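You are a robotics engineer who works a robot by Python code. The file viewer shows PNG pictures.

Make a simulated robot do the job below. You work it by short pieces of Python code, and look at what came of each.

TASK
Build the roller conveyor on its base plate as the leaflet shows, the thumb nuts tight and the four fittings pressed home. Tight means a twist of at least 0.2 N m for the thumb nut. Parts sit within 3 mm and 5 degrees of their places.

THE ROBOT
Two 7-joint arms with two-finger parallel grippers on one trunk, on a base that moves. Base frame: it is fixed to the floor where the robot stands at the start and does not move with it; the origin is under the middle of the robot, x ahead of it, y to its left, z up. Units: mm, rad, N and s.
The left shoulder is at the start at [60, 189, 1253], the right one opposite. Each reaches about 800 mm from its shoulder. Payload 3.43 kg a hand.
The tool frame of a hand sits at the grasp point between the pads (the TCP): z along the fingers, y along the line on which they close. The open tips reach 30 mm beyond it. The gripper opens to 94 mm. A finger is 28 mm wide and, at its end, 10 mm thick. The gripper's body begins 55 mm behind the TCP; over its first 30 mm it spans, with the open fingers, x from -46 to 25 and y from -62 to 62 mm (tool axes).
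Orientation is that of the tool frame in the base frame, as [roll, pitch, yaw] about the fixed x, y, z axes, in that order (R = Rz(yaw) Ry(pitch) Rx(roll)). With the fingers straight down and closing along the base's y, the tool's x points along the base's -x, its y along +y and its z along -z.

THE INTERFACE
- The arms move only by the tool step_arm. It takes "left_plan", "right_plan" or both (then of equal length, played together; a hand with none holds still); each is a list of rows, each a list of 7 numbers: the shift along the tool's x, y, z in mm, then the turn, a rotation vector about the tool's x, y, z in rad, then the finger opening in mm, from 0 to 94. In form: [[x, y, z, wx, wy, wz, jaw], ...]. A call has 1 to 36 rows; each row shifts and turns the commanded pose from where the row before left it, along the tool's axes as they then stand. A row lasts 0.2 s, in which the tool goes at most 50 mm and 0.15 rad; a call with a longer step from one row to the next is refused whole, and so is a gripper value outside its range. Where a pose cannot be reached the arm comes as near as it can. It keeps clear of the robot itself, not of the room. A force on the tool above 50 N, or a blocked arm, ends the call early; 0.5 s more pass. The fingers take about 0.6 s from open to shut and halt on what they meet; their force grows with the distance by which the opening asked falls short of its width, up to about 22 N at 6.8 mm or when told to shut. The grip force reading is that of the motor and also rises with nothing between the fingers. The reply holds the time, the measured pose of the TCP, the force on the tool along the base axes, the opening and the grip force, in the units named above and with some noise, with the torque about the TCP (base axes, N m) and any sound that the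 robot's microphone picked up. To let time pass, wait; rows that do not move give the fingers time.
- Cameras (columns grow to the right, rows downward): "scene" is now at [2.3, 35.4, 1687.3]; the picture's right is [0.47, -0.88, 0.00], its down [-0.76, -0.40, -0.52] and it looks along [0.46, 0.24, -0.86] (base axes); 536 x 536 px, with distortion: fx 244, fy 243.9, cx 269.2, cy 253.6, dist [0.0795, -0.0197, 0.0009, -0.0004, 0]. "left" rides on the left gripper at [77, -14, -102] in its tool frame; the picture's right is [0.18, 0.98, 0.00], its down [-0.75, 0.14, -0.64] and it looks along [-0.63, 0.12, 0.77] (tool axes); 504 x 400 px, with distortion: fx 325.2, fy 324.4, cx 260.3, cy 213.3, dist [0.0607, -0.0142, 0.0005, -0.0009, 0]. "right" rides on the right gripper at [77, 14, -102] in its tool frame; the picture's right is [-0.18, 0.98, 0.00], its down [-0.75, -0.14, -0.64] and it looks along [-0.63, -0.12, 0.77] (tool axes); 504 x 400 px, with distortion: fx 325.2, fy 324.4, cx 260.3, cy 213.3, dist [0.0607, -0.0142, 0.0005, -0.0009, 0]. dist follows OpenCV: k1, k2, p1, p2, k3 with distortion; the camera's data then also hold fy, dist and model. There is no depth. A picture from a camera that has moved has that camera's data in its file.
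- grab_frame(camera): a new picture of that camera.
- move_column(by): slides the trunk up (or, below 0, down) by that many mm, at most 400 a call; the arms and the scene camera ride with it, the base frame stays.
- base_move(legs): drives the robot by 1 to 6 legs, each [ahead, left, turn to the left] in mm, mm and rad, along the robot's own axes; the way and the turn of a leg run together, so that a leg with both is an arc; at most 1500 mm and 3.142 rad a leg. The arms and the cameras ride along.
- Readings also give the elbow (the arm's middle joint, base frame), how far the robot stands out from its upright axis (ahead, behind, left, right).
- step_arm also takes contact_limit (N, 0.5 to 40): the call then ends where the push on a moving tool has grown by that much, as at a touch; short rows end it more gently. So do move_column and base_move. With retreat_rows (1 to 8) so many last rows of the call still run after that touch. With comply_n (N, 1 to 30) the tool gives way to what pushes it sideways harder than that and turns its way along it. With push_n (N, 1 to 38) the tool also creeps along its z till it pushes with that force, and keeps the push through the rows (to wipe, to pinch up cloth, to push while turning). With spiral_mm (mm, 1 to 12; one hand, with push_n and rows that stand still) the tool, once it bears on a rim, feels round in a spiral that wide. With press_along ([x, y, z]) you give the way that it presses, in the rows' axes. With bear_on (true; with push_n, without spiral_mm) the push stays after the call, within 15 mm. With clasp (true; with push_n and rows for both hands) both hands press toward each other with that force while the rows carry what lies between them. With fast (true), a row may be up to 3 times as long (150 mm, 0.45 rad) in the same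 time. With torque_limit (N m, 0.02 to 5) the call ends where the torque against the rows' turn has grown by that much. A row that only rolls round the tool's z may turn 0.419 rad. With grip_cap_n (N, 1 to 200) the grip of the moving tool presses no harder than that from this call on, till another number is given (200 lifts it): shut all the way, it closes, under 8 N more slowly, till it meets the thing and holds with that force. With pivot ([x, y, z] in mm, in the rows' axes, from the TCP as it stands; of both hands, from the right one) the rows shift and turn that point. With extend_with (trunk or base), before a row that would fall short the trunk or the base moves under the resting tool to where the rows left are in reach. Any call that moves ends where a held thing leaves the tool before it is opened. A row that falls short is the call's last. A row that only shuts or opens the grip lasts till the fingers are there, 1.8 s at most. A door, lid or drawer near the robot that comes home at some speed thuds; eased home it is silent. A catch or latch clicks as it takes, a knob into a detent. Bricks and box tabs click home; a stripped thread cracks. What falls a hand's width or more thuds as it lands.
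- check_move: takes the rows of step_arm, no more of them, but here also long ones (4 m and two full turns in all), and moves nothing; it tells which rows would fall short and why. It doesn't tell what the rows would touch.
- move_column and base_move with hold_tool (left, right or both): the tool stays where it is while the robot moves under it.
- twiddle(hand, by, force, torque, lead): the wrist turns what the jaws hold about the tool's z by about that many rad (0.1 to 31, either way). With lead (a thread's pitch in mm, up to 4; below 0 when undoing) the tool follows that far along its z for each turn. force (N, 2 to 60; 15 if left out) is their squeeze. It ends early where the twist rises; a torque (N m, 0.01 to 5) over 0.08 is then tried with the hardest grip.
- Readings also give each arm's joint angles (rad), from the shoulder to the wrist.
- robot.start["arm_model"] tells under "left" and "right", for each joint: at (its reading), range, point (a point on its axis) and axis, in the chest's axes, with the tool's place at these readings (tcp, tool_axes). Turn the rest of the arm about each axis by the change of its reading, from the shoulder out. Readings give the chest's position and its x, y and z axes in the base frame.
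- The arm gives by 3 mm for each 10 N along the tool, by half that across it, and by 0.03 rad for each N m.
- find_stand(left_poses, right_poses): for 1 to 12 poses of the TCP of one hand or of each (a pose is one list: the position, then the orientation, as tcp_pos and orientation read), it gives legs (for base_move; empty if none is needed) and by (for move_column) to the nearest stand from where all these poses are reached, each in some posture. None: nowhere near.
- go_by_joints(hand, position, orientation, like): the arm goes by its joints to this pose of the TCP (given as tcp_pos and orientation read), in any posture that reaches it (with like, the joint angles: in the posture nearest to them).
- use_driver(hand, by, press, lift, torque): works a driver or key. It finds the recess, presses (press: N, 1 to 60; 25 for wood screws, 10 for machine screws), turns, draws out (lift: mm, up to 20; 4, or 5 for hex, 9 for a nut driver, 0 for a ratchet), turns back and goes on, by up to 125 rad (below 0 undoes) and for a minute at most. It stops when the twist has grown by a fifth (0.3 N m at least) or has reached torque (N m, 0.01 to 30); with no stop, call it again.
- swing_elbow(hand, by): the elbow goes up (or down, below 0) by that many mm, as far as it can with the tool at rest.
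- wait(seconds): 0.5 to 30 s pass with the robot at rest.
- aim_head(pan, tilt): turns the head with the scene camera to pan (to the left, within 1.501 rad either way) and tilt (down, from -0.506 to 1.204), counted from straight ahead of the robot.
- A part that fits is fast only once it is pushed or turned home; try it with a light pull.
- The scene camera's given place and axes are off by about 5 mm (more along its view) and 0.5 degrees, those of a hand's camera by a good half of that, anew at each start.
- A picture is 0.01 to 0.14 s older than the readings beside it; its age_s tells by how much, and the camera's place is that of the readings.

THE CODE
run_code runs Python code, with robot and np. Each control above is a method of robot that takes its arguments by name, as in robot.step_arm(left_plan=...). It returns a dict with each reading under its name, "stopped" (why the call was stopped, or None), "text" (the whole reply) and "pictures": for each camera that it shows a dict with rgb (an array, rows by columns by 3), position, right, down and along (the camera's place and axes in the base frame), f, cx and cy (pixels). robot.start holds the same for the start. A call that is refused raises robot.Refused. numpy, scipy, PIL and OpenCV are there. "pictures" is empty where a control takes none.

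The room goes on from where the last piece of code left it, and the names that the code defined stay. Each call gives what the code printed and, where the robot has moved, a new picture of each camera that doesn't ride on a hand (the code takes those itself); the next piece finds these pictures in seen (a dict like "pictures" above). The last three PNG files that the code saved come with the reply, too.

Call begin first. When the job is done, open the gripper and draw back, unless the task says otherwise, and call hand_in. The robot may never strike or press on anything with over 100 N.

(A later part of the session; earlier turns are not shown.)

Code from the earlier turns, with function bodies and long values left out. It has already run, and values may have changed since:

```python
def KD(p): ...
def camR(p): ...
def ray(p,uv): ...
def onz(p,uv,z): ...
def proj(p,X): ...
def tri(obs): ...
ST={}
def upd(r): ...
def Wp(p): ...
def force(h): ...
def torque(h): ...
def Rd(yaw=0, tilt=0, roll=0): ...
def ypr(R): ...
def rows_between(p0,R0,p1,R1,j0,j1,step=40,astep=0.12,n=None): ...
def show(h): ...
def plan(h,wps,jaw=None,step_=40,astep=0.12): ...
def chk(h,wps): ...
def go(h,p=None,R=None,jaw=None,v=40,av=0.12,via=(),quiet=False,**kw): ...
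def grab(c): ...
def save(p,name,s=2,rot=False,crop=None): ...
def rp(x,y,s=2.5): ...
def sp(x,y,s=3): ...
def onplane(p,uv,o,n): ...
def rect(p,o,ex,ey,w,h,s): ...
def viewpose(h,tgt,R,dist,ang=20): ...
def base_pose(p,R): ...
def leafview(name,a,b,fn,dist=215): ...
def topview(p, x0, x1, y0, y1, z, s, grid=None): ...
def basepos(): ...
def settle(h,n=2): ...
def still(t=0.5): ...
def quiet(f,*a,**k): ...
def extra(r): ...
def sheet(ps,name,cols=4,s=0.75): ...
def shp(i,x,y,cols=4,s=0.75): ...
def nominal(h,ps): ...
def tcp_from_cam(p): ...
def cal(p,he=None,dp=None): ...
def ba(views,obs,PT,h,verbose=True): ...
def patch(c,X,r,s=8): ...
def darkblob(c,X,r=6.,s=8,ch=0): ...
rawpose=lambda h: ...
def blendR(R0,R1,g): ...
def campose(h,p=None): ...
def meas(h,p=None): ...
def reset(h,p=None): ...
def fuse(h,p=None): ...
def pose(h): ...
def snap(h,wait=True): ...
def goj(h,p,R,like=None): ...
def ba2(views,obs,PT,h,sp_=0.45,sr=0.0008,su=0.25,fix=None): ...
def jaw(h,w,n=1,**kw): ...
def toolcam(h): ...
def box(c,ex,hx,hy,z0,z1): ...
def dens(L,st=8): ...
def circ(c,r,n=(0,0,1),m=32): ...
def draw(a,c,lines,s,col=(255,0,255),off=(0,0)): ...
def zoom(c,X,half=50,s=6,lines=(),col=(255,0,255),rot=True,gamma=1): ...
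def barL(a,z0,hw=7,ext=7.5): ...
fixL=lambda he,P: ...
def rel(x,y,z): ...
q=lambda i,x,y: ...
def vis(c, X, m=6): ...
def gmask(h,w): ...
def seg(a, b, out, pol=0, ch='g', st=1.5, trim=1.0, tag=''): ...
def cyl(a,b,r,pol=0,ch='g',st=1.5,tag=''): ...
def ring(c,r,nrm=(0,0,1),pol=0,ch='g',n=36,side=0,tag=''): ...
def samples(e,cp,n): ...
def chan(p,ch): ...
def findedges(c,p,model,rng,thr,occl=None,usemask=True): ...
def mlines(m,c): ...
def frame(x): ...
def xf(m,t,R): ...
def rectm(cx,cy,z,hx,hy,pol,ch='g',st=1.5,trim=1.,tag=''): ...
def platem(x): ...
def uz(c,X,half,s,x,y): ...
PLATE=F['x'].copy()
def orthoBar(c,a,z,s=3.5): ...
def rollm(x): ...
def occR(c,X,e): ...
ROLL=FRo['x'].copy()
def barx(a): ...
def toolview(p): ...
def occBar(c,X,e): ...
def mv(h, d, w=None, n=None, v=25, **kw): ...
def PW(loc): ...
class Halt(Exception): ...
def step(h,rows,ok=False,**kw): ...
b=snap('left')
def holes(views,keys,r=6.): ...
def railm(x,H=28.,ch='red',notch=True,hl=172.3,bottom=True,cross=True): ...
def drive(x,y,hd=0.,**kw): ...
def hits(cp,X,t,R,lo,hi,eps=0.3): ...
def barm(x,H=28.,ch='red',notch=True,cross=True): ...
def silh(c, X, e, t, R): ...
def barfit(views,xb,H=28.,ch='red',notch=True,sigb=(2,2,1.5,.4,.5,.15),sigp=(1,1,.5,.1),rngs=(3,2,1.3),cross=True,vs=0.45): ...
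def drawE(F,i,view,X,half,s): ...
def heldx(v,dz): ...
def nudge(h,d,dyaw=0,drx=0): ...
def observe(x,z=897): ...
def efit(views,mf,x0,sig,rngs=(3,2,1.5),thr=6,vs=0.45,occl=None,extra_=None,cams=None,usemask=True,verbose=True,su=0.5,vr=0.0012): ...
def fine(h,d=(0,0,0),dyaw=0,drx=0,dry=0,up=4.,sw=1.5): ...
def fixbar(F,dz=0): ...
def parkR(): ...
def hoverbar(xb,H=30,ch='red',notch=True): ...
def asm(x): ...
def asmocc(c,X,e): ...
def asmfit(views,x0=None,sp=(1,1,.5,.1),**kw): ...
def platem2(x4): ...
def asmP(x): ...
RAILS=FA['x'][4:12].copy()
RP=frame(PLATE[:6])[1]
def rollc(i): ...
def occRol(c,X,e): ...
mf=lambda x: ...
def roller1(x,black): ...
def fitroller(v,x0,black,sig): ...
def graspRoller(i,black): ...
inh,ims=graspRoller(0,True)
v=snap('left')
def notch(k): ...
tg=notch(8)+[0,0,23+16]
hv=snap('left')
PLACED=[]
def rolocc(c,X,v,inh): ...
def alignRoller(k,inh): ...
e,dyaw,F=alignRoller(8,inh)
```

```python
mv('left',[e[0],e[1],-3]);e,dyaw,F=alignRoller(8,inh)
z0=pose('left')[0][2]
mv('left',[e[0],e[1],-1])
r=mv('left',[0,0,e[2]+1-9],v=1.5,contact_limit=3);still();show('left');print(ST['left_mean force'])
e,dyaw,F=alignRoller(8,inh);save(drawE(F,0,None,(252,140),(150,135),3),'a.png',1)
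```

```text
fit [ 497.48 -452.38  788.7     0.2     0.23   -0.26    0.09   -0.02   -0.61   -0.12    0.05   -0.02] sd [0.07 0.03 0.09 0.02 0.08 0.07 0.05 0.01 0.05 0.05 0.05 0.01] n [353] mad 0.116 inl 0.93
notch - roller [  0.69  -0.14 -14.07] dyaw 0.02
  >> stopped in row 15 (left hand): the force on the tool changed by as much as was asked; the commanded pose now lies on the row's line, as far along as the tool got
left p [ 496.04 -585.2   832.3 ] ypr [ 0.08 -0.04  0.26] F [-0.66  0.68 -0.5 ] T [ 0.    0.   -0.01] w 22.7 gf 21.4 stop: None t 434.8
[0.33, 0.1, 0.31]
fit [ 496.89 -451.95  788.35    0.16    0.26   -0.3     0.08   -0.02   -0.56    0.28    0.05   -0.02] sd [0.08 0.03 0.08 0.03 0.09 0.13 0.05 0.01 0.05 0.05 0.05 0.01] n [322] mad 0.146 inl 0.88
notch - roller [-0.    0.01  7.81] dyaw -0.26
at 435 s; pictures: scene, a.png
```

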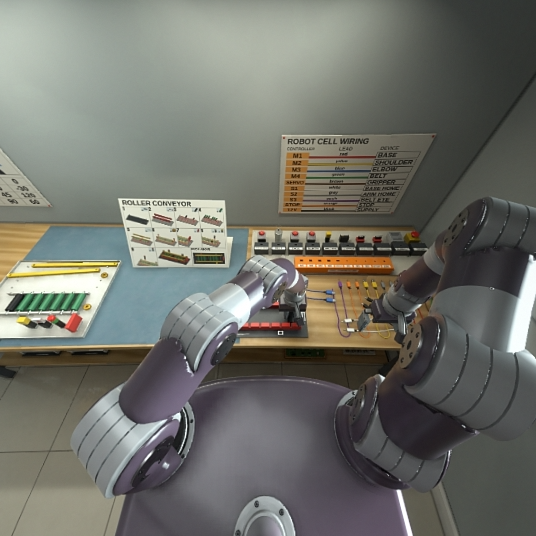

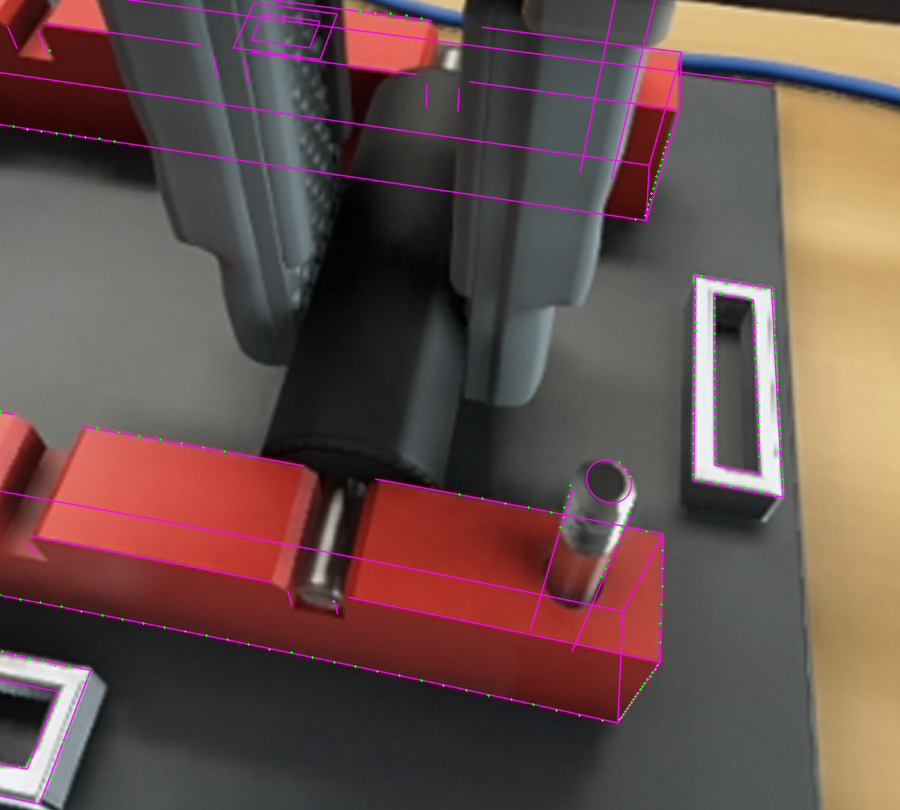

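```python
jaw('left',28);mv('left',[0,0,26],v=6);mv('left',[0,0,45],v=20);PLACED.append(8)
a=snap('left')
def fetchRoller(i):
    black=i<2;c0=rollc(i)
    go('left',rel(450,170,915),Rd(0),jaw=28,quiet=True)
    drive(100,max(c0[1]-280,20))
    go('left',c0+[0,0,48],Rd(ROLL[4]),via=[(c0+[0,0,110],Rd(ROLL[4]))],quiet=True)
    inh,ims=graspRoller(i,black)
    p=pose('left')[0];go('left',(560,p[1],900),Rd(0),v=15,quiet=True)
    return inh,ims
inh,ims=fetchRoller(1)
save(a,'a.png',2,True);sheet(ims,'b.png',2,1.2)
```

```text
base [ 99.53 188.65] 0.34 None 445.3
fit [566.3  463.63 798.01  -0.43  -0.  ] sd [0.09 0.05 0.15 0.12 0.1 ] n [74] mad 0.078 inl 0.97
roller - tcp [ -0.9    0.6  -47.35]
left p [566.36 463.41 822.25] ypr [-0.56  0.18  0.16] F [-1.   -0.83 -0.1 ] T [-0.02  0.   -0.01] w 23.0 gf 22.1 stop: None t 450.4
left p [566.42 463.56 854.09] ypr [-0.57  0.16  0.17] F [ 0.54  0.17 -1.  ] T [0.   0.01 0.  ] w 23.0 gf 21.9 stop: None t 452.9
fit [567.27 463.85 830.09  -0.52   0.03] sd [0.13 0.08 0.26 0.09 0.33] n [41] mad 0.13 inl 0.9
in hand [-0.71  0.07 23.88] pitch 0.028743588843460656
at 454 s; pictures: scene, a.png, b.png
```

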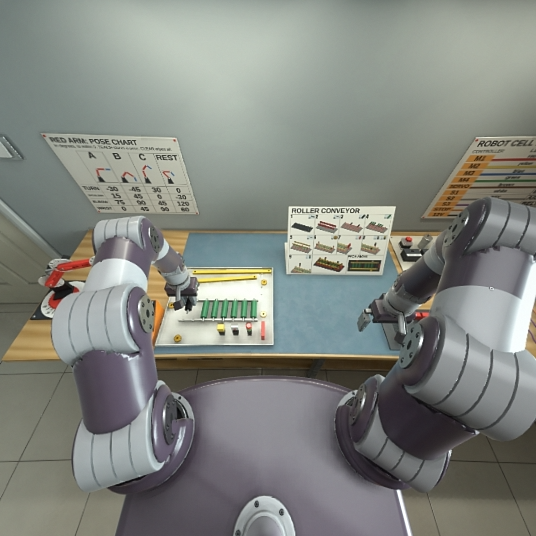

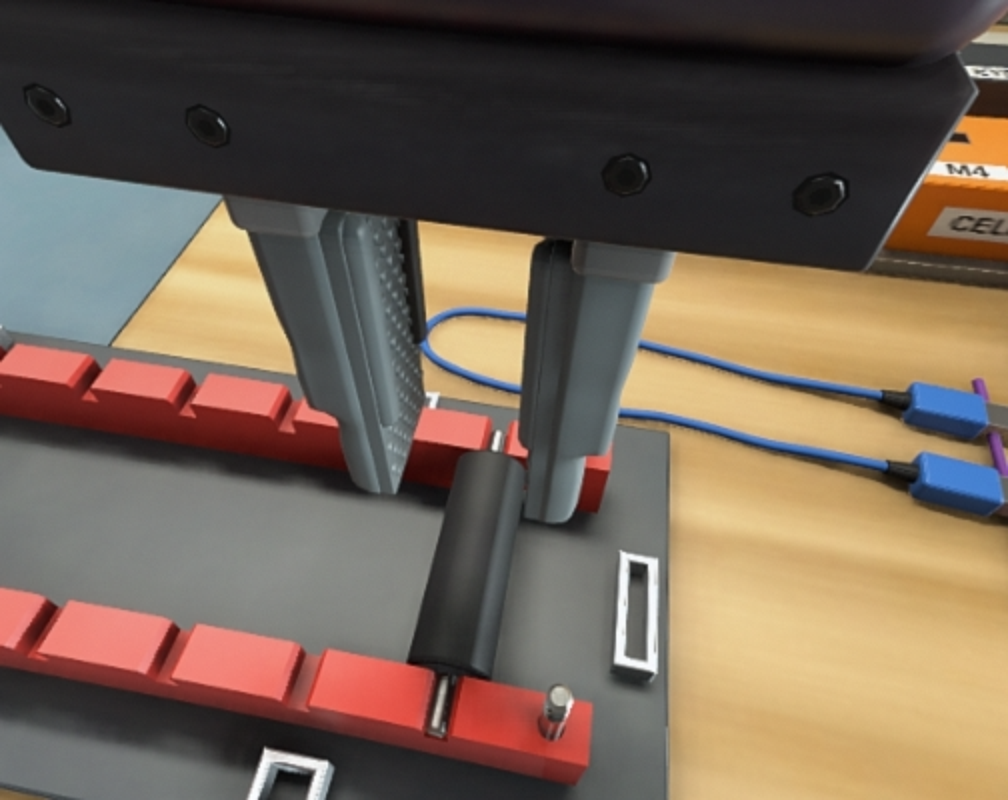

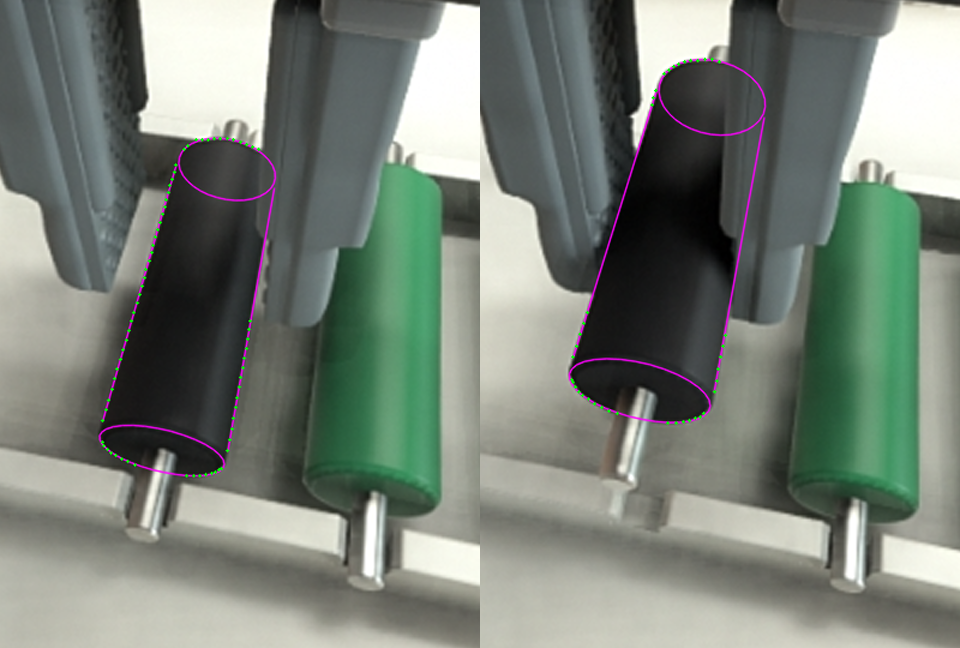

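```python
def placeRoller(k,inh):
    n=notch(k)
    drive(60,float(np.clip(n[1]-20,-490,-400)))
    tg=n+[inh[0],0,inh[2]+17]
    go('left',tg,RP@Rd(0),via=[((tg[0],tg[1],900),RP@Rd(0))],v=20,quiet=True)
    assert 21<ST['left_gripper_width']<25.5
    e,dyaw,F=alignRoller(k,inh);assert np.abs(e[:2]).max()<3.5
    mv('left',[e[0],e[1],e[2]+14]);e,dyaw,F=alignRoller(k,inh)
    if np.abs(e[:2]).max()>0.9:
        fine('left',[e[0],e[1],0],dyaw,up=3);e,dyaw,F=alignRoller(k,inh)
    assert np.abs(e[:2]).max()<1.2
    mv('left',[e[0]*.7,e[1]*.7,-1])
    r=mv('left',[0,0,e[2]+1-10],v=1.5,contact_limit=3);still();show('left')
    e,dyaw,F=alignRoller(k,inh);im=drawE(F,0,None,(252,140),(150,135),2)
    if not 6.6<e[2]<9.5: save(im,'a.png',1.5);raise Halt('depth')
    jaw('left',28);r=mv('left',[0,0,26],v=6);mv('left',[0,0,45],v=20);PLACED.append(k)
    return snap('left')
a=placeRoller(4,inh);save(a,'a.png',2,True)
```

```text
base [  60.22 -452.  ] -0.23 None 458.4
fit [ 497.41 -451.92  788.67    0.09    0.24   -0.58    0.09   -0.03   -0.56   -0.15    0.06   -0.01] sd [0.1  0.12 0.12 0.02 0.1  0.11 0.05 0.01 0.09 0.12 0.05 0.01] n [286] mad 0.102 inl 0.98
notch - roller [  0.57   1.15 -17.64] dyaw -0.33
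fit [ 496.87 -452.24  788.28    0.18    0.22   -0.58    0.08   -0.03   -0.56   -0.15    0.06   -0.01] sd [0.1  0.12 0.12 0.02 0.09 0.11 0.05 0.01 0.09 0.11 0.05 0.01] n [278] mad 0.114 inl 0.97
notch - roller [ -0.26  -0.12 -14.61] dyaw -0.33
  >> stopped in row 16 (left hand): the force on the tool changed by as much as was asked; the commanded pose now lies on the row's line, as far along as the tool got
left p [ 495.83 -434.32  836.39] ypr [0.25 0.03 0.53] F [-0.87 -0.79 -0.1 ] T [ 0.01 -0.03 -0.01] w 23.0 gf 21.6 stop: None t 468.2
fit [ 496.63 -453.15  789.48    0.21    0.22   -0.55    0.09   -0.03   -0.51   -0.24    0.07   -0.01] sd [0.13 0.14 0.13 0.02 0.12 0.13 0.05 0.01 0.11 0.13 0.05 0.01] n [222] mad 0.158 inl 0.98
notch - roller [-0.14 -0.72  7.09] dyaw -0.25
at 472 s; pictures: scene, a.png
```

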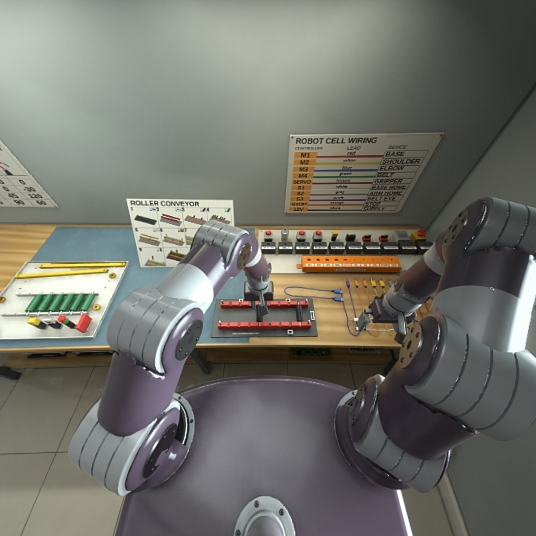

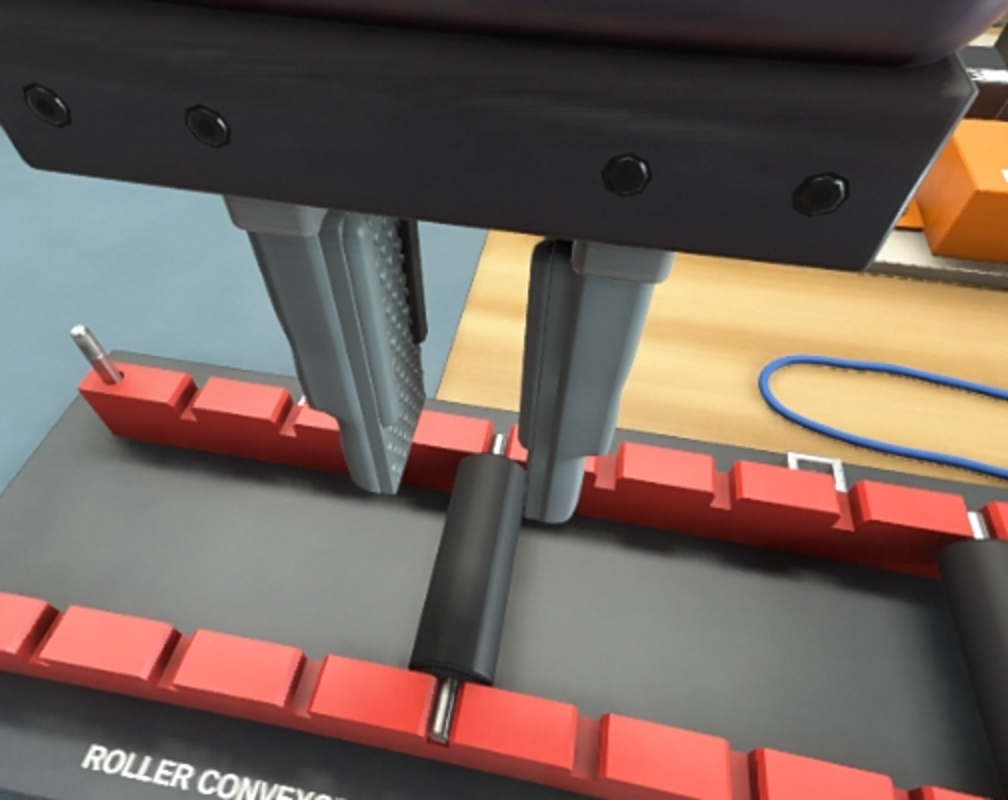

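```python
inh,ims=fetchRoller(2);sheet(ims,'b.png',2,1.2)
```

```text
base [ 98.66 145.82] 0.06 None 477.8
fit [567.2  425.35 797.98  -0.41  -0.  ] sd [0.2  0.06 0.19 0.14 0.1 ] n [37] mad 0.119 inl 1.0
roller - tcp [  0.53   0.1  -47.19]
left p [567.54 425.4  821.69] ypr [-0.35 -0.07  0.11] F [ 0.38  0.93 -0.8 ] T [-0.01 -0.   -0.02] w 22.6 gf 22.2 stop: None t 482.9
left p [567.8  425.16 853.8 ] ypr [-0.35 -0.11  0.16] F [ 0.73  0.52 -1.  ] T [ 0.02 -0.02  0.02] w 22.6 gf 21.7 stop: None t 485.4
fit [567.38 425.08 829.48  -0.37   0.23] sd [0.15 0.08 0.3  0.09 0.37] n [32] mad 0.119 inl 0.94
in hand [ 0.28 -0.02 24.33] pitch 0.23462255565082488
at 487 s; pictures: scene, b.png
```

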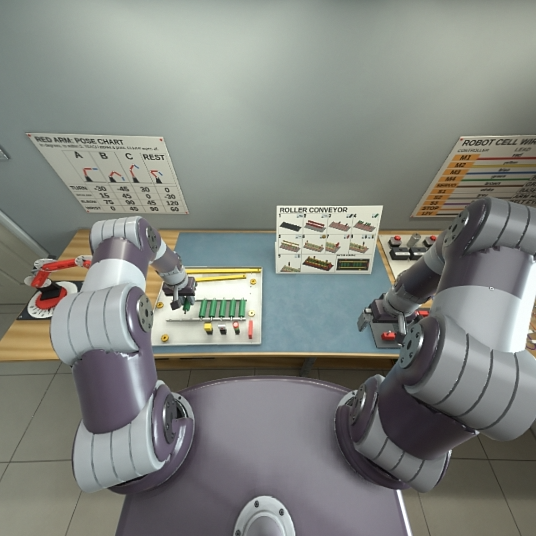

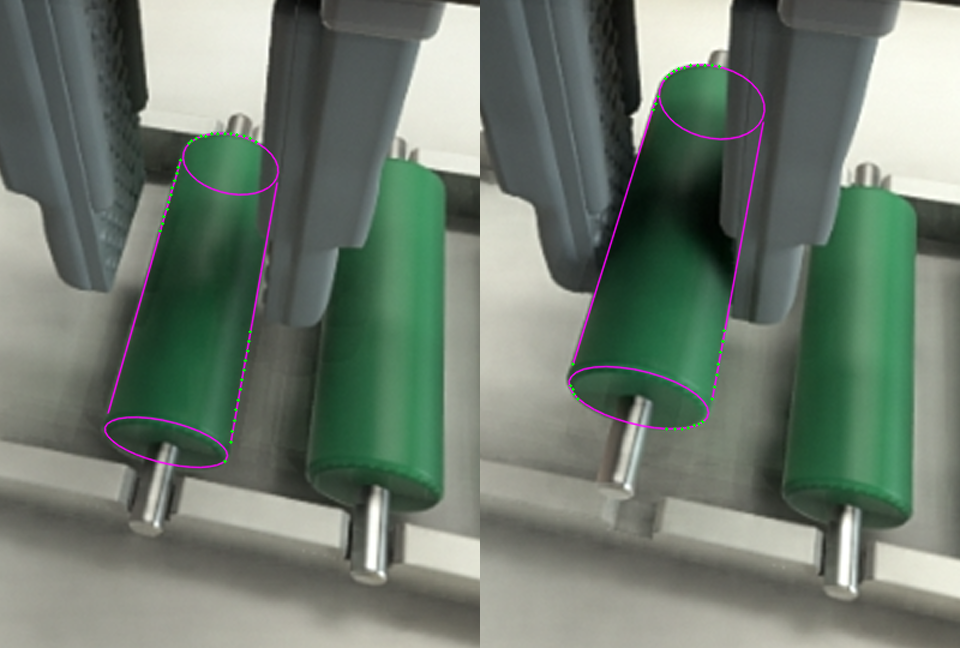

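```python
def roller1(x,black):
    pc=(-1,'g') if black else(-1,'r');r=12.0
    m=[cyl((-31,0,0),(31,0,0),r,*pc,st=2,tag=('body',))]
    for s in(1,-1): m+=[ring((s*33.6,0,0),r-.2,(s,0,0),*pc,n=48,tag=('end',s))]
    return xf(m,*frame([x[0],x[1],x[2],x[3],0,x[4]]))
a=placeRoller(1,inh);save(a,'a.png',2,True)
inh,ims=fetchRoller(3);sheet(ims,'b.png',2,1.2)
```

```text
base [  52.47 -404.06] -0.34 None 490.5
fit [ 496.61 -452.01  788.19    0.18    0.24   -0.53    0.09   -0.02   -0.58   -0.32    0.04   -0.02] sd [0.12 0.09 0.16 0.03 0.1  0.13 0.05 0.01 0.07 0.08 0.05 0.01] n [181] mad 0.097 inl 0.97
notch - roller [ -0.75   1.49 -18.01] dyaw -0.12
fit [ 497.72 -452.67  788.8     0.23    0.28   -0.54    0.09   -0.02   -0.61   -0.36    0.05   -0.02] sd [0.11 0.08 0.14 0.03 0.1  0.13 0.05 0.01 0.07 0.08 0.05 0.01] n [173] mad 0.123 inl 0.98
notch - roller [  0.18  -0.09 -13.92] dyaw -0.07
  >> stopped in row 16 (left hand): the force on the tool changed by as much as was asked; the commanded pose now lies on the row's line, as far along as the tool got
left p [ 496.24 -320.07  837.37] ypr [ 0.13 -0.16  0.29] F [ 0.46  0.66 -0.7 ] T [-0.02 -0.01  0.01] w 22.6 gf 22.3 stop: None t 499.7
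fit [ 497.03 -452.47  789.03    0.11    0.18   -0.56    0.08   -0.02   -0.61   -0.39    0.05   -0.02] sd [0.1  0.08 0.11 0.03 0.1  0.13 0.05 0.01 0.07 0.08 0.05 0.01] n [174] mad 0.124 inl 0.99
notch - roller [ 0.53 -0.09  7.05] dyaw -0.16
base [ 98.03 107.95] 0.29 None 508.4
fit [566.66 385.55 797.69  -0.24   0.02] sd [0.09 0.07 0.18 0.19 0.1 ] n [73] mad 0.361 inl 0.62
roller - tcp [ -0.25   1.44 -46.93]
left p [565.86 387.69 822.96] ypr [-0.5  -0.03 -0.18] F [0.25 1.11 0.7 ] T [ 0.03 -0.01 -0.01] w 22.9 gf 22.0 stop: None t 513.9
left p [565.77 387.62 854.75] ypr [-0.48 -0.07 -0.21] F [0.5 0.3 0.1] T [ 0.03 -0.04  0.01] w 22.9 gf 21.9 stop: None t 516.3
fit [567.17 387.43 829.59  -0.48   0.47] sd [0.14 0.08 0.28 0.09 0.35] n [41] mad 0.196 inl 0.98
in hand [-1.48  0.02 25.03] pitch 0.47114891239449636
at 517 s; pictures: scene, a.png, b.png
```

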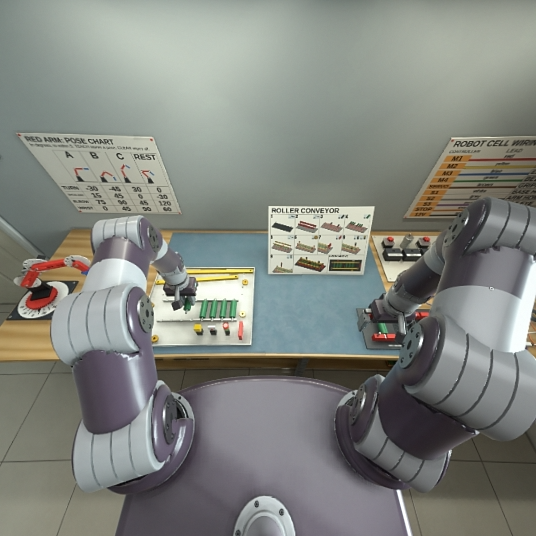

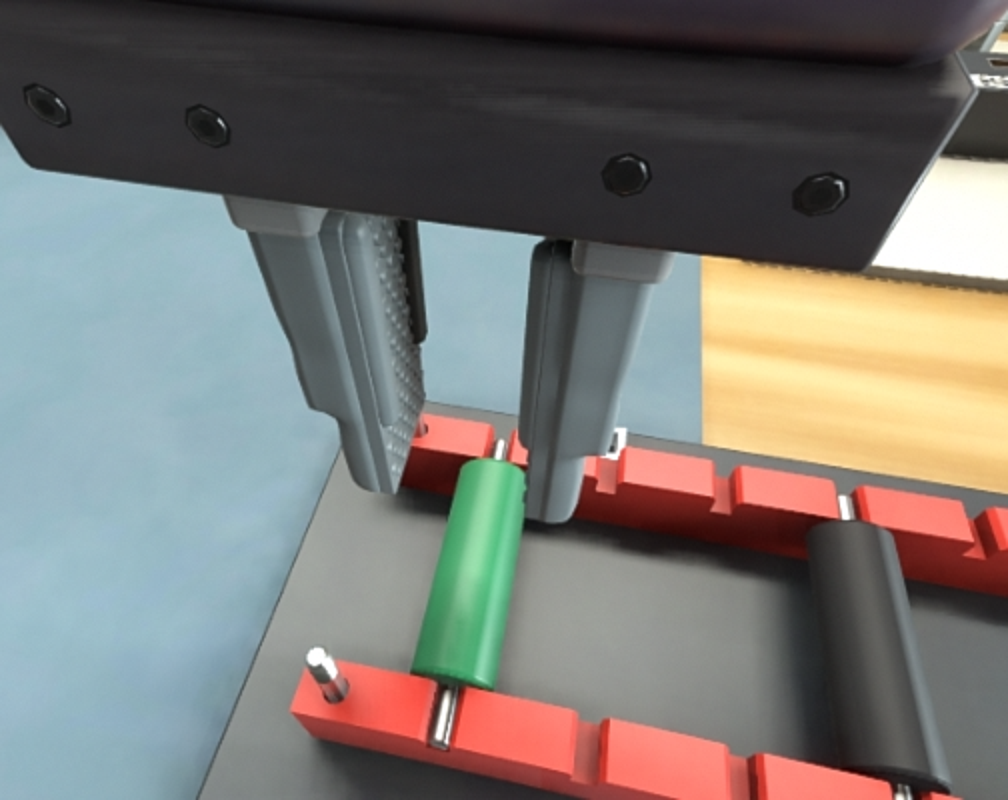

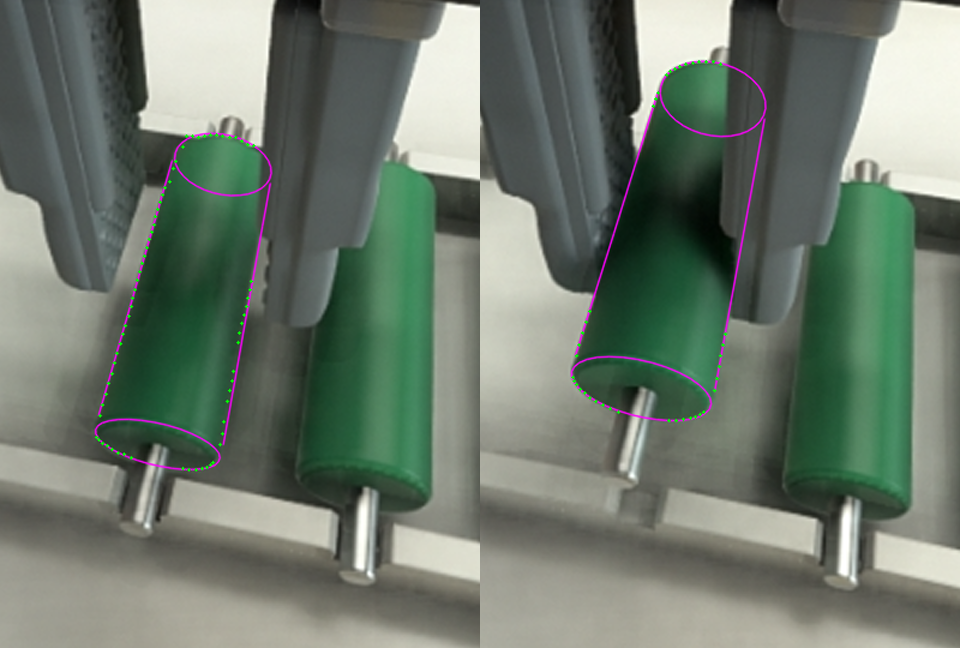

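```python
def fitroller(v,x0,black,sig):
    mf=lambda x:roller1(x,black)
    F=efit([v],mf,x0,sig,vs=0,occl=occRol,rngs=(5,3,2,1.5));F['mf']=mf;return F
a=placeRoller(2,inh)
inh,ims=fetchRoller(4)
b=placeRoller(3,inh);sheet([a,b],'a.png',2,1.5);sheet(ims,'b.png',2,1)
```

```text
>> stopped in leg 1: the held thing left the tool; the commanded pose is now the measured one
base [  70.59 -310.07] -0.11 stopped in leg 1: the held thing left the tool; the commanded pose is now the measured one 521.5
Traceback (most recent call last):
  File "code75", line 5, in <module>
    a=placeRoller(2,inh)
  File "code72", line 4, in placeRoller
    drive(60,float(np.clip(n[1]-20,-490,-400)))
    ~~~~~^^^^^^^^^^^^^^^^^^^^^^^^^^^^^^^^^^^^^^
  File "code48", line 5, in drive
    if r['stopped']: raise Halt(r['stopped'])
                     ^^^^^^^^^^^^^^^^^^^^^^^^
Halt: stopped in leg 1: the held thing left the tool; the commanded pose is now the measured one
at 522 s; pictures: scene
```

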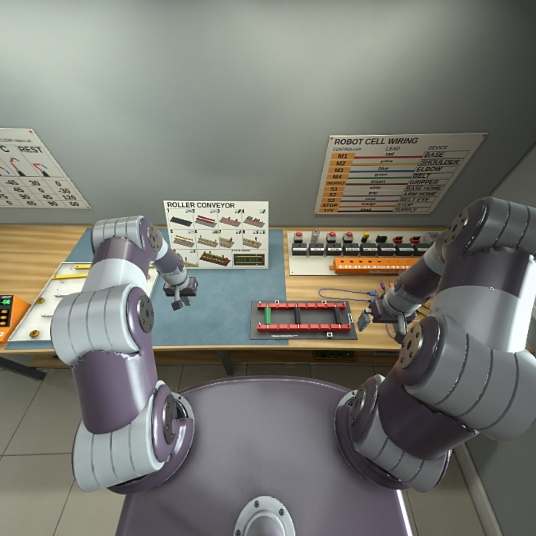

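```python
print(ST['text']);show('left')
s=grab('scene');save(s,'a.png',4,crop=(0,200,400,400))
a=snap('left',wait=False);save(a,'b.png',2,True)
b=snap('right',wait=False);save(b,'c.png',2,True)
```

```text
t: 521.5
left_tcp_pos: [482.2, 218.4, 900.1]
left_orientation: [3.138, -0.001, -2.662]
left_force: [0.5, 0.5, 0.1]
left_mean force: [0.61, -0.04, 0.07]
left_torque: [0.01, -0.02, 0.01]
left_gripper_width: 0.0
left_grasp_force: 16.8
left_joint angles: [0.223, 0.808, 0.632, 1.323, -0.012, 0.375, -0.215]
left_elbow: [378.8, 132.4, 1347.0]
right_tcp_pos: [646.0, -392.6, 999.1]
right_orientation: [3.139, 0.001, -2.662]
right_force: [-0.4, -0.1, -0.4]
right_mean force: [-0.04, -0.29, 0.15]
right_torque: [0.05, 0.01, 0.0]
right_gripper_width: 93.8
right_grasp_force: 0.0
right_joint angles: [0.518, 0.272, 0.723, 1.885, 0.014, 0.258, -0.527]
right_elbow: [542.3, -390.2, 1458.5]
trunk travel left (down, up): [-821.0, 169.0]
robot x, y, heading: [207.0, -241.4, 0.483]
stands out: [508.0, 256.0, 327.0, 399.0]
chest position: [208.3, -243.5, 1248.3]
chest axes: [[0.8847, 0.4662, -0.0017], [-0.4662, 0.8847, 0.0004], [0.0017, 0.0004, 1.0]]
head pan, tilt: [0.002, 0.902]
left p [528.25 -32.26 900.59] ypr [-0.16  0.04  0.38] F [0.68 0.21 0.1 ] T [-0.   -0.02  0.01] w 0.0 gf 16.8 stop: None t 521.5
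at 522 s; pictures: a.png, b.png, c.png
```

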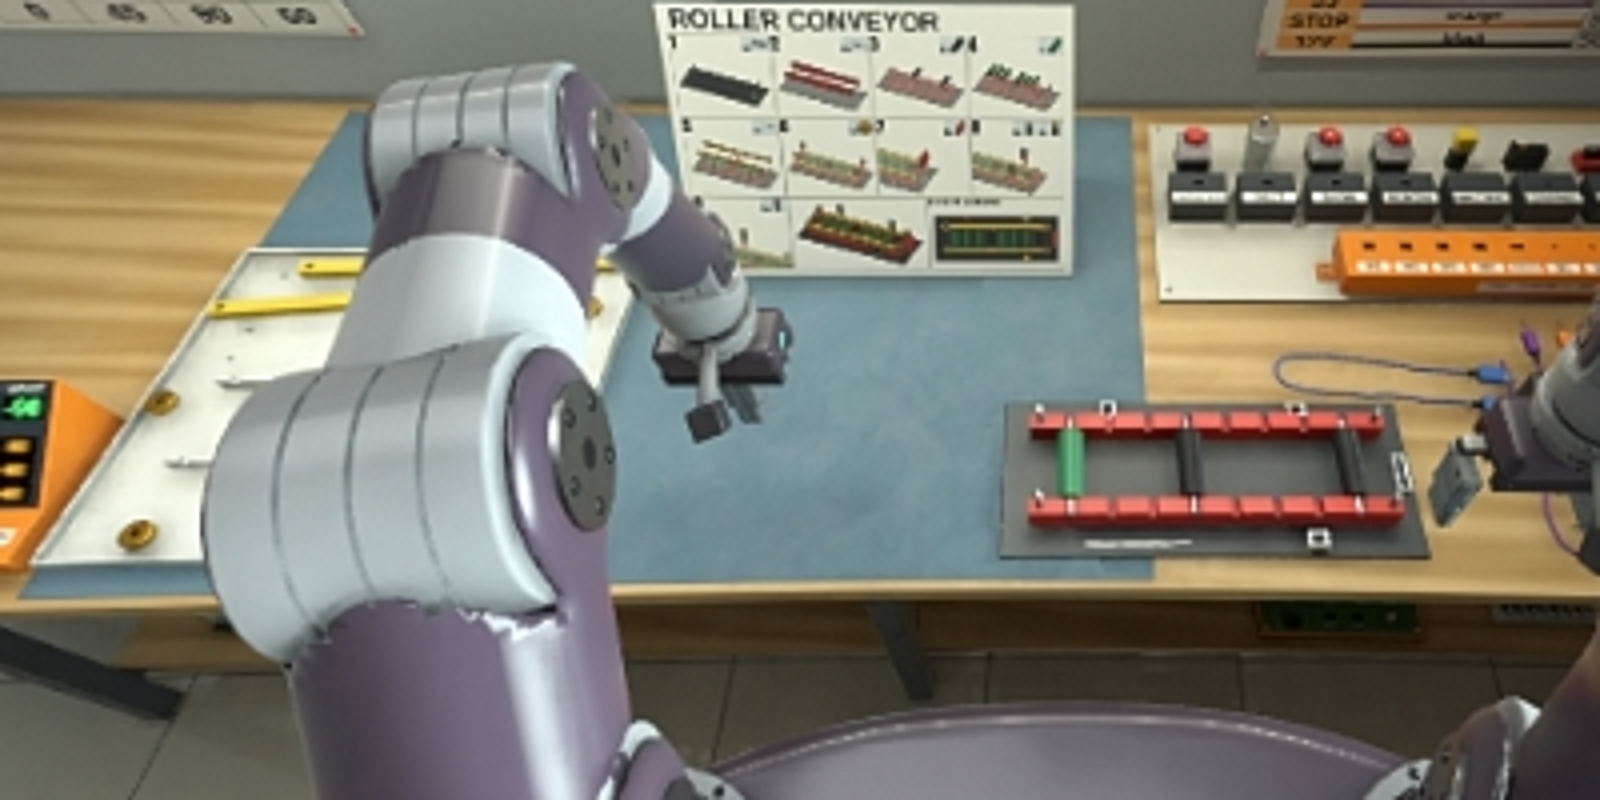

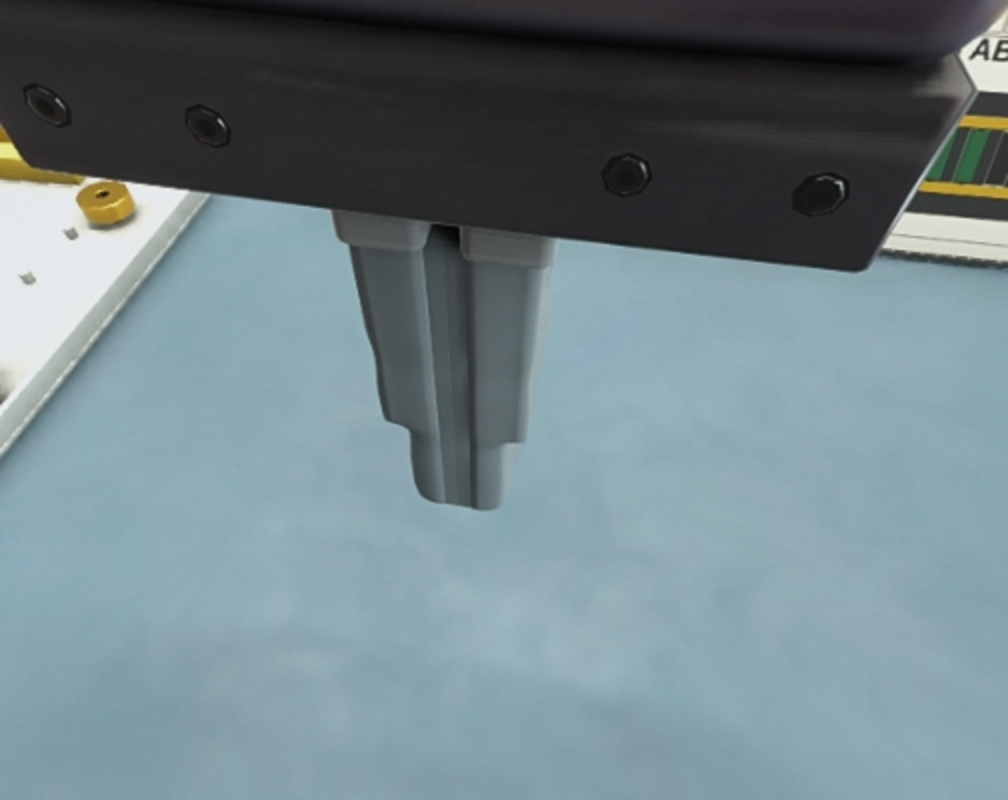

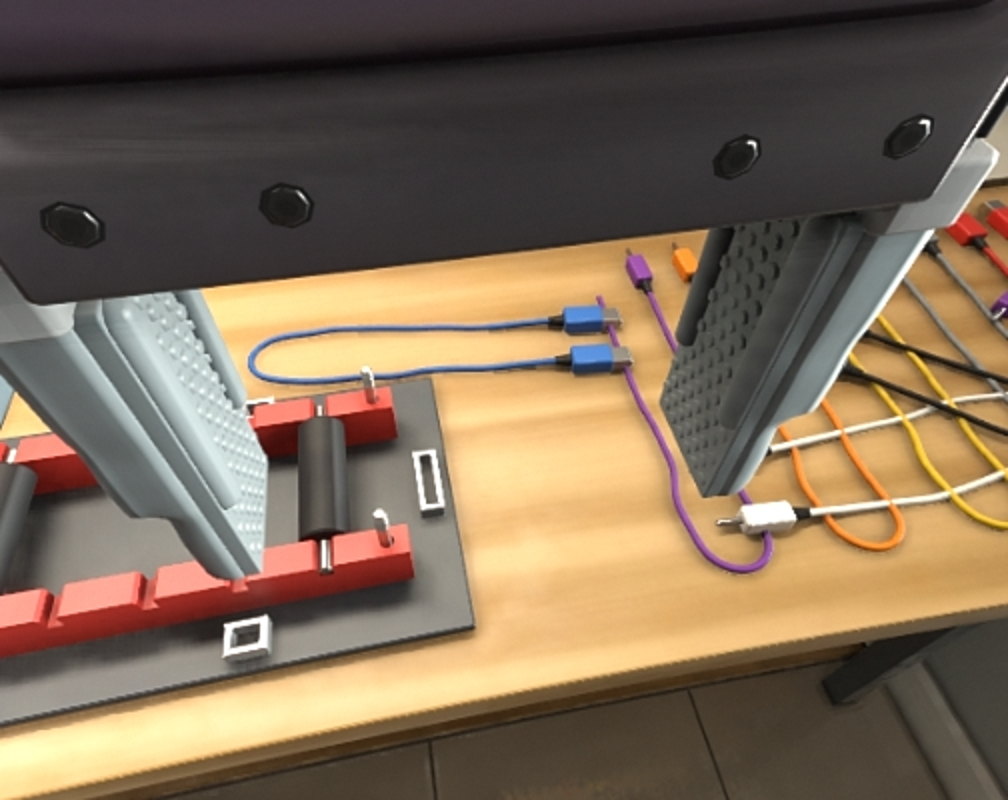

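```python
go('left',(520,-32,1010),Rd(0),jaw=94)
drive(100,0)
go('left',(540,270,990),Rd(0));a=snap('left');save(a,'a.png',2.5,True)
```

```text
left p [ 519.71  -31.97 1009.07] ypr [-0.1   0.13 -0.04] F [-0.09  0.05  0.7 ] T [0.01 0.03 0.01] w 93.9 gf 0.0 stop: None t 522.6
base [95.67 -0.34] -0.11 None 525.4
left p [539.05 270.08 989.67] ypr [-0.09  0.02  0.  ] F [-0.89  0.24  0.  ] T [-0.01  0.   -0.06] w 93.9 gf 0.1 stop: None t 526.1
at 527 s; pictures: scene, a.png
```

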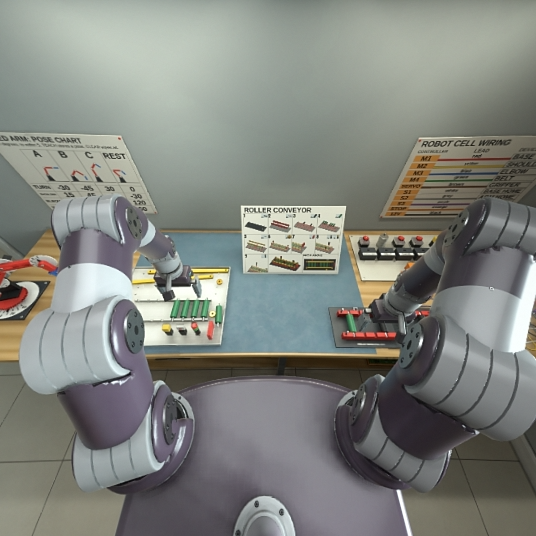

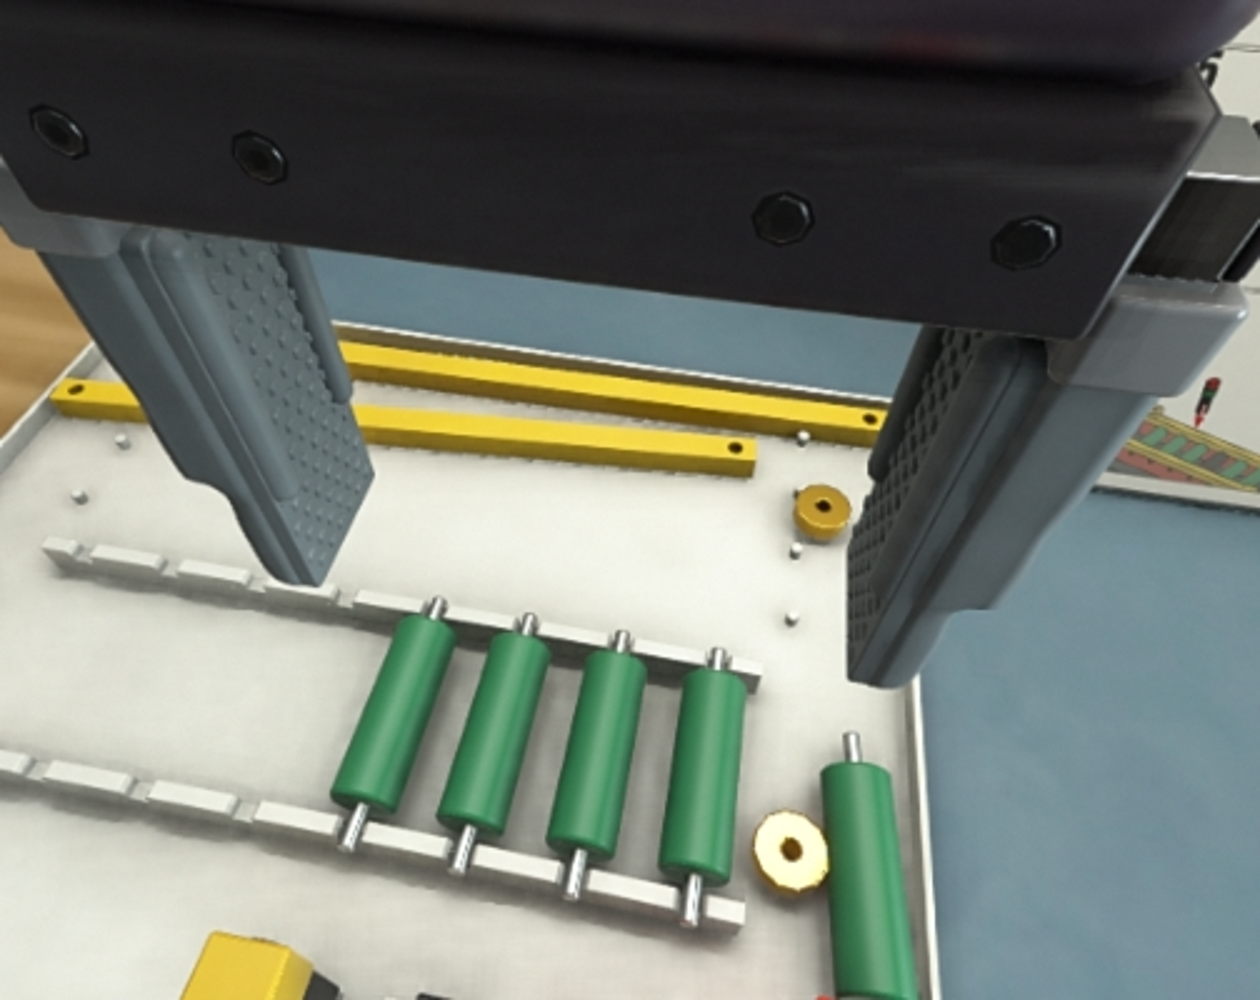

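```python
go('left',(530,185,915),Rd(0));a=snap('left')
go('left',(530,200,915),Rd(-90));b=snap('left')
go('left',(530,190,915),Rd(90),via=[((530,195,915),Rd(0))]);c=snap('left')
save(a,'a.png',2.5,True);save(b,'b.png',2.5,True);save(c,'c.png',2.5,True)
```

```text
left p [530.04 185.14 914.97] ypr [-0.06  0.03  0.01] F [ 0.86  0.56 -0.4 ] T [-0.02  0.05  0.02] w 93.9 gf 0.1 stop: None t 527.8
left p [529.97 200.49 915.03] ypr [-89.97  -0.08   0.22] F [-0.14 -0.49  1.  ] T [-0.   -0.01  0.  ] w 93.9 gf 0.1 stop: None t 531.6
left p [531.2  189.64 914.75] ypr [90.18 -0.05  0.08] F [0.27 0.08 0.6 ] T [-0.01  0.    0.03] w 93.9 gf 0.0 stop: None t 538.7
at 539 s; pictures: scene, a.png, b.png, c.png
```

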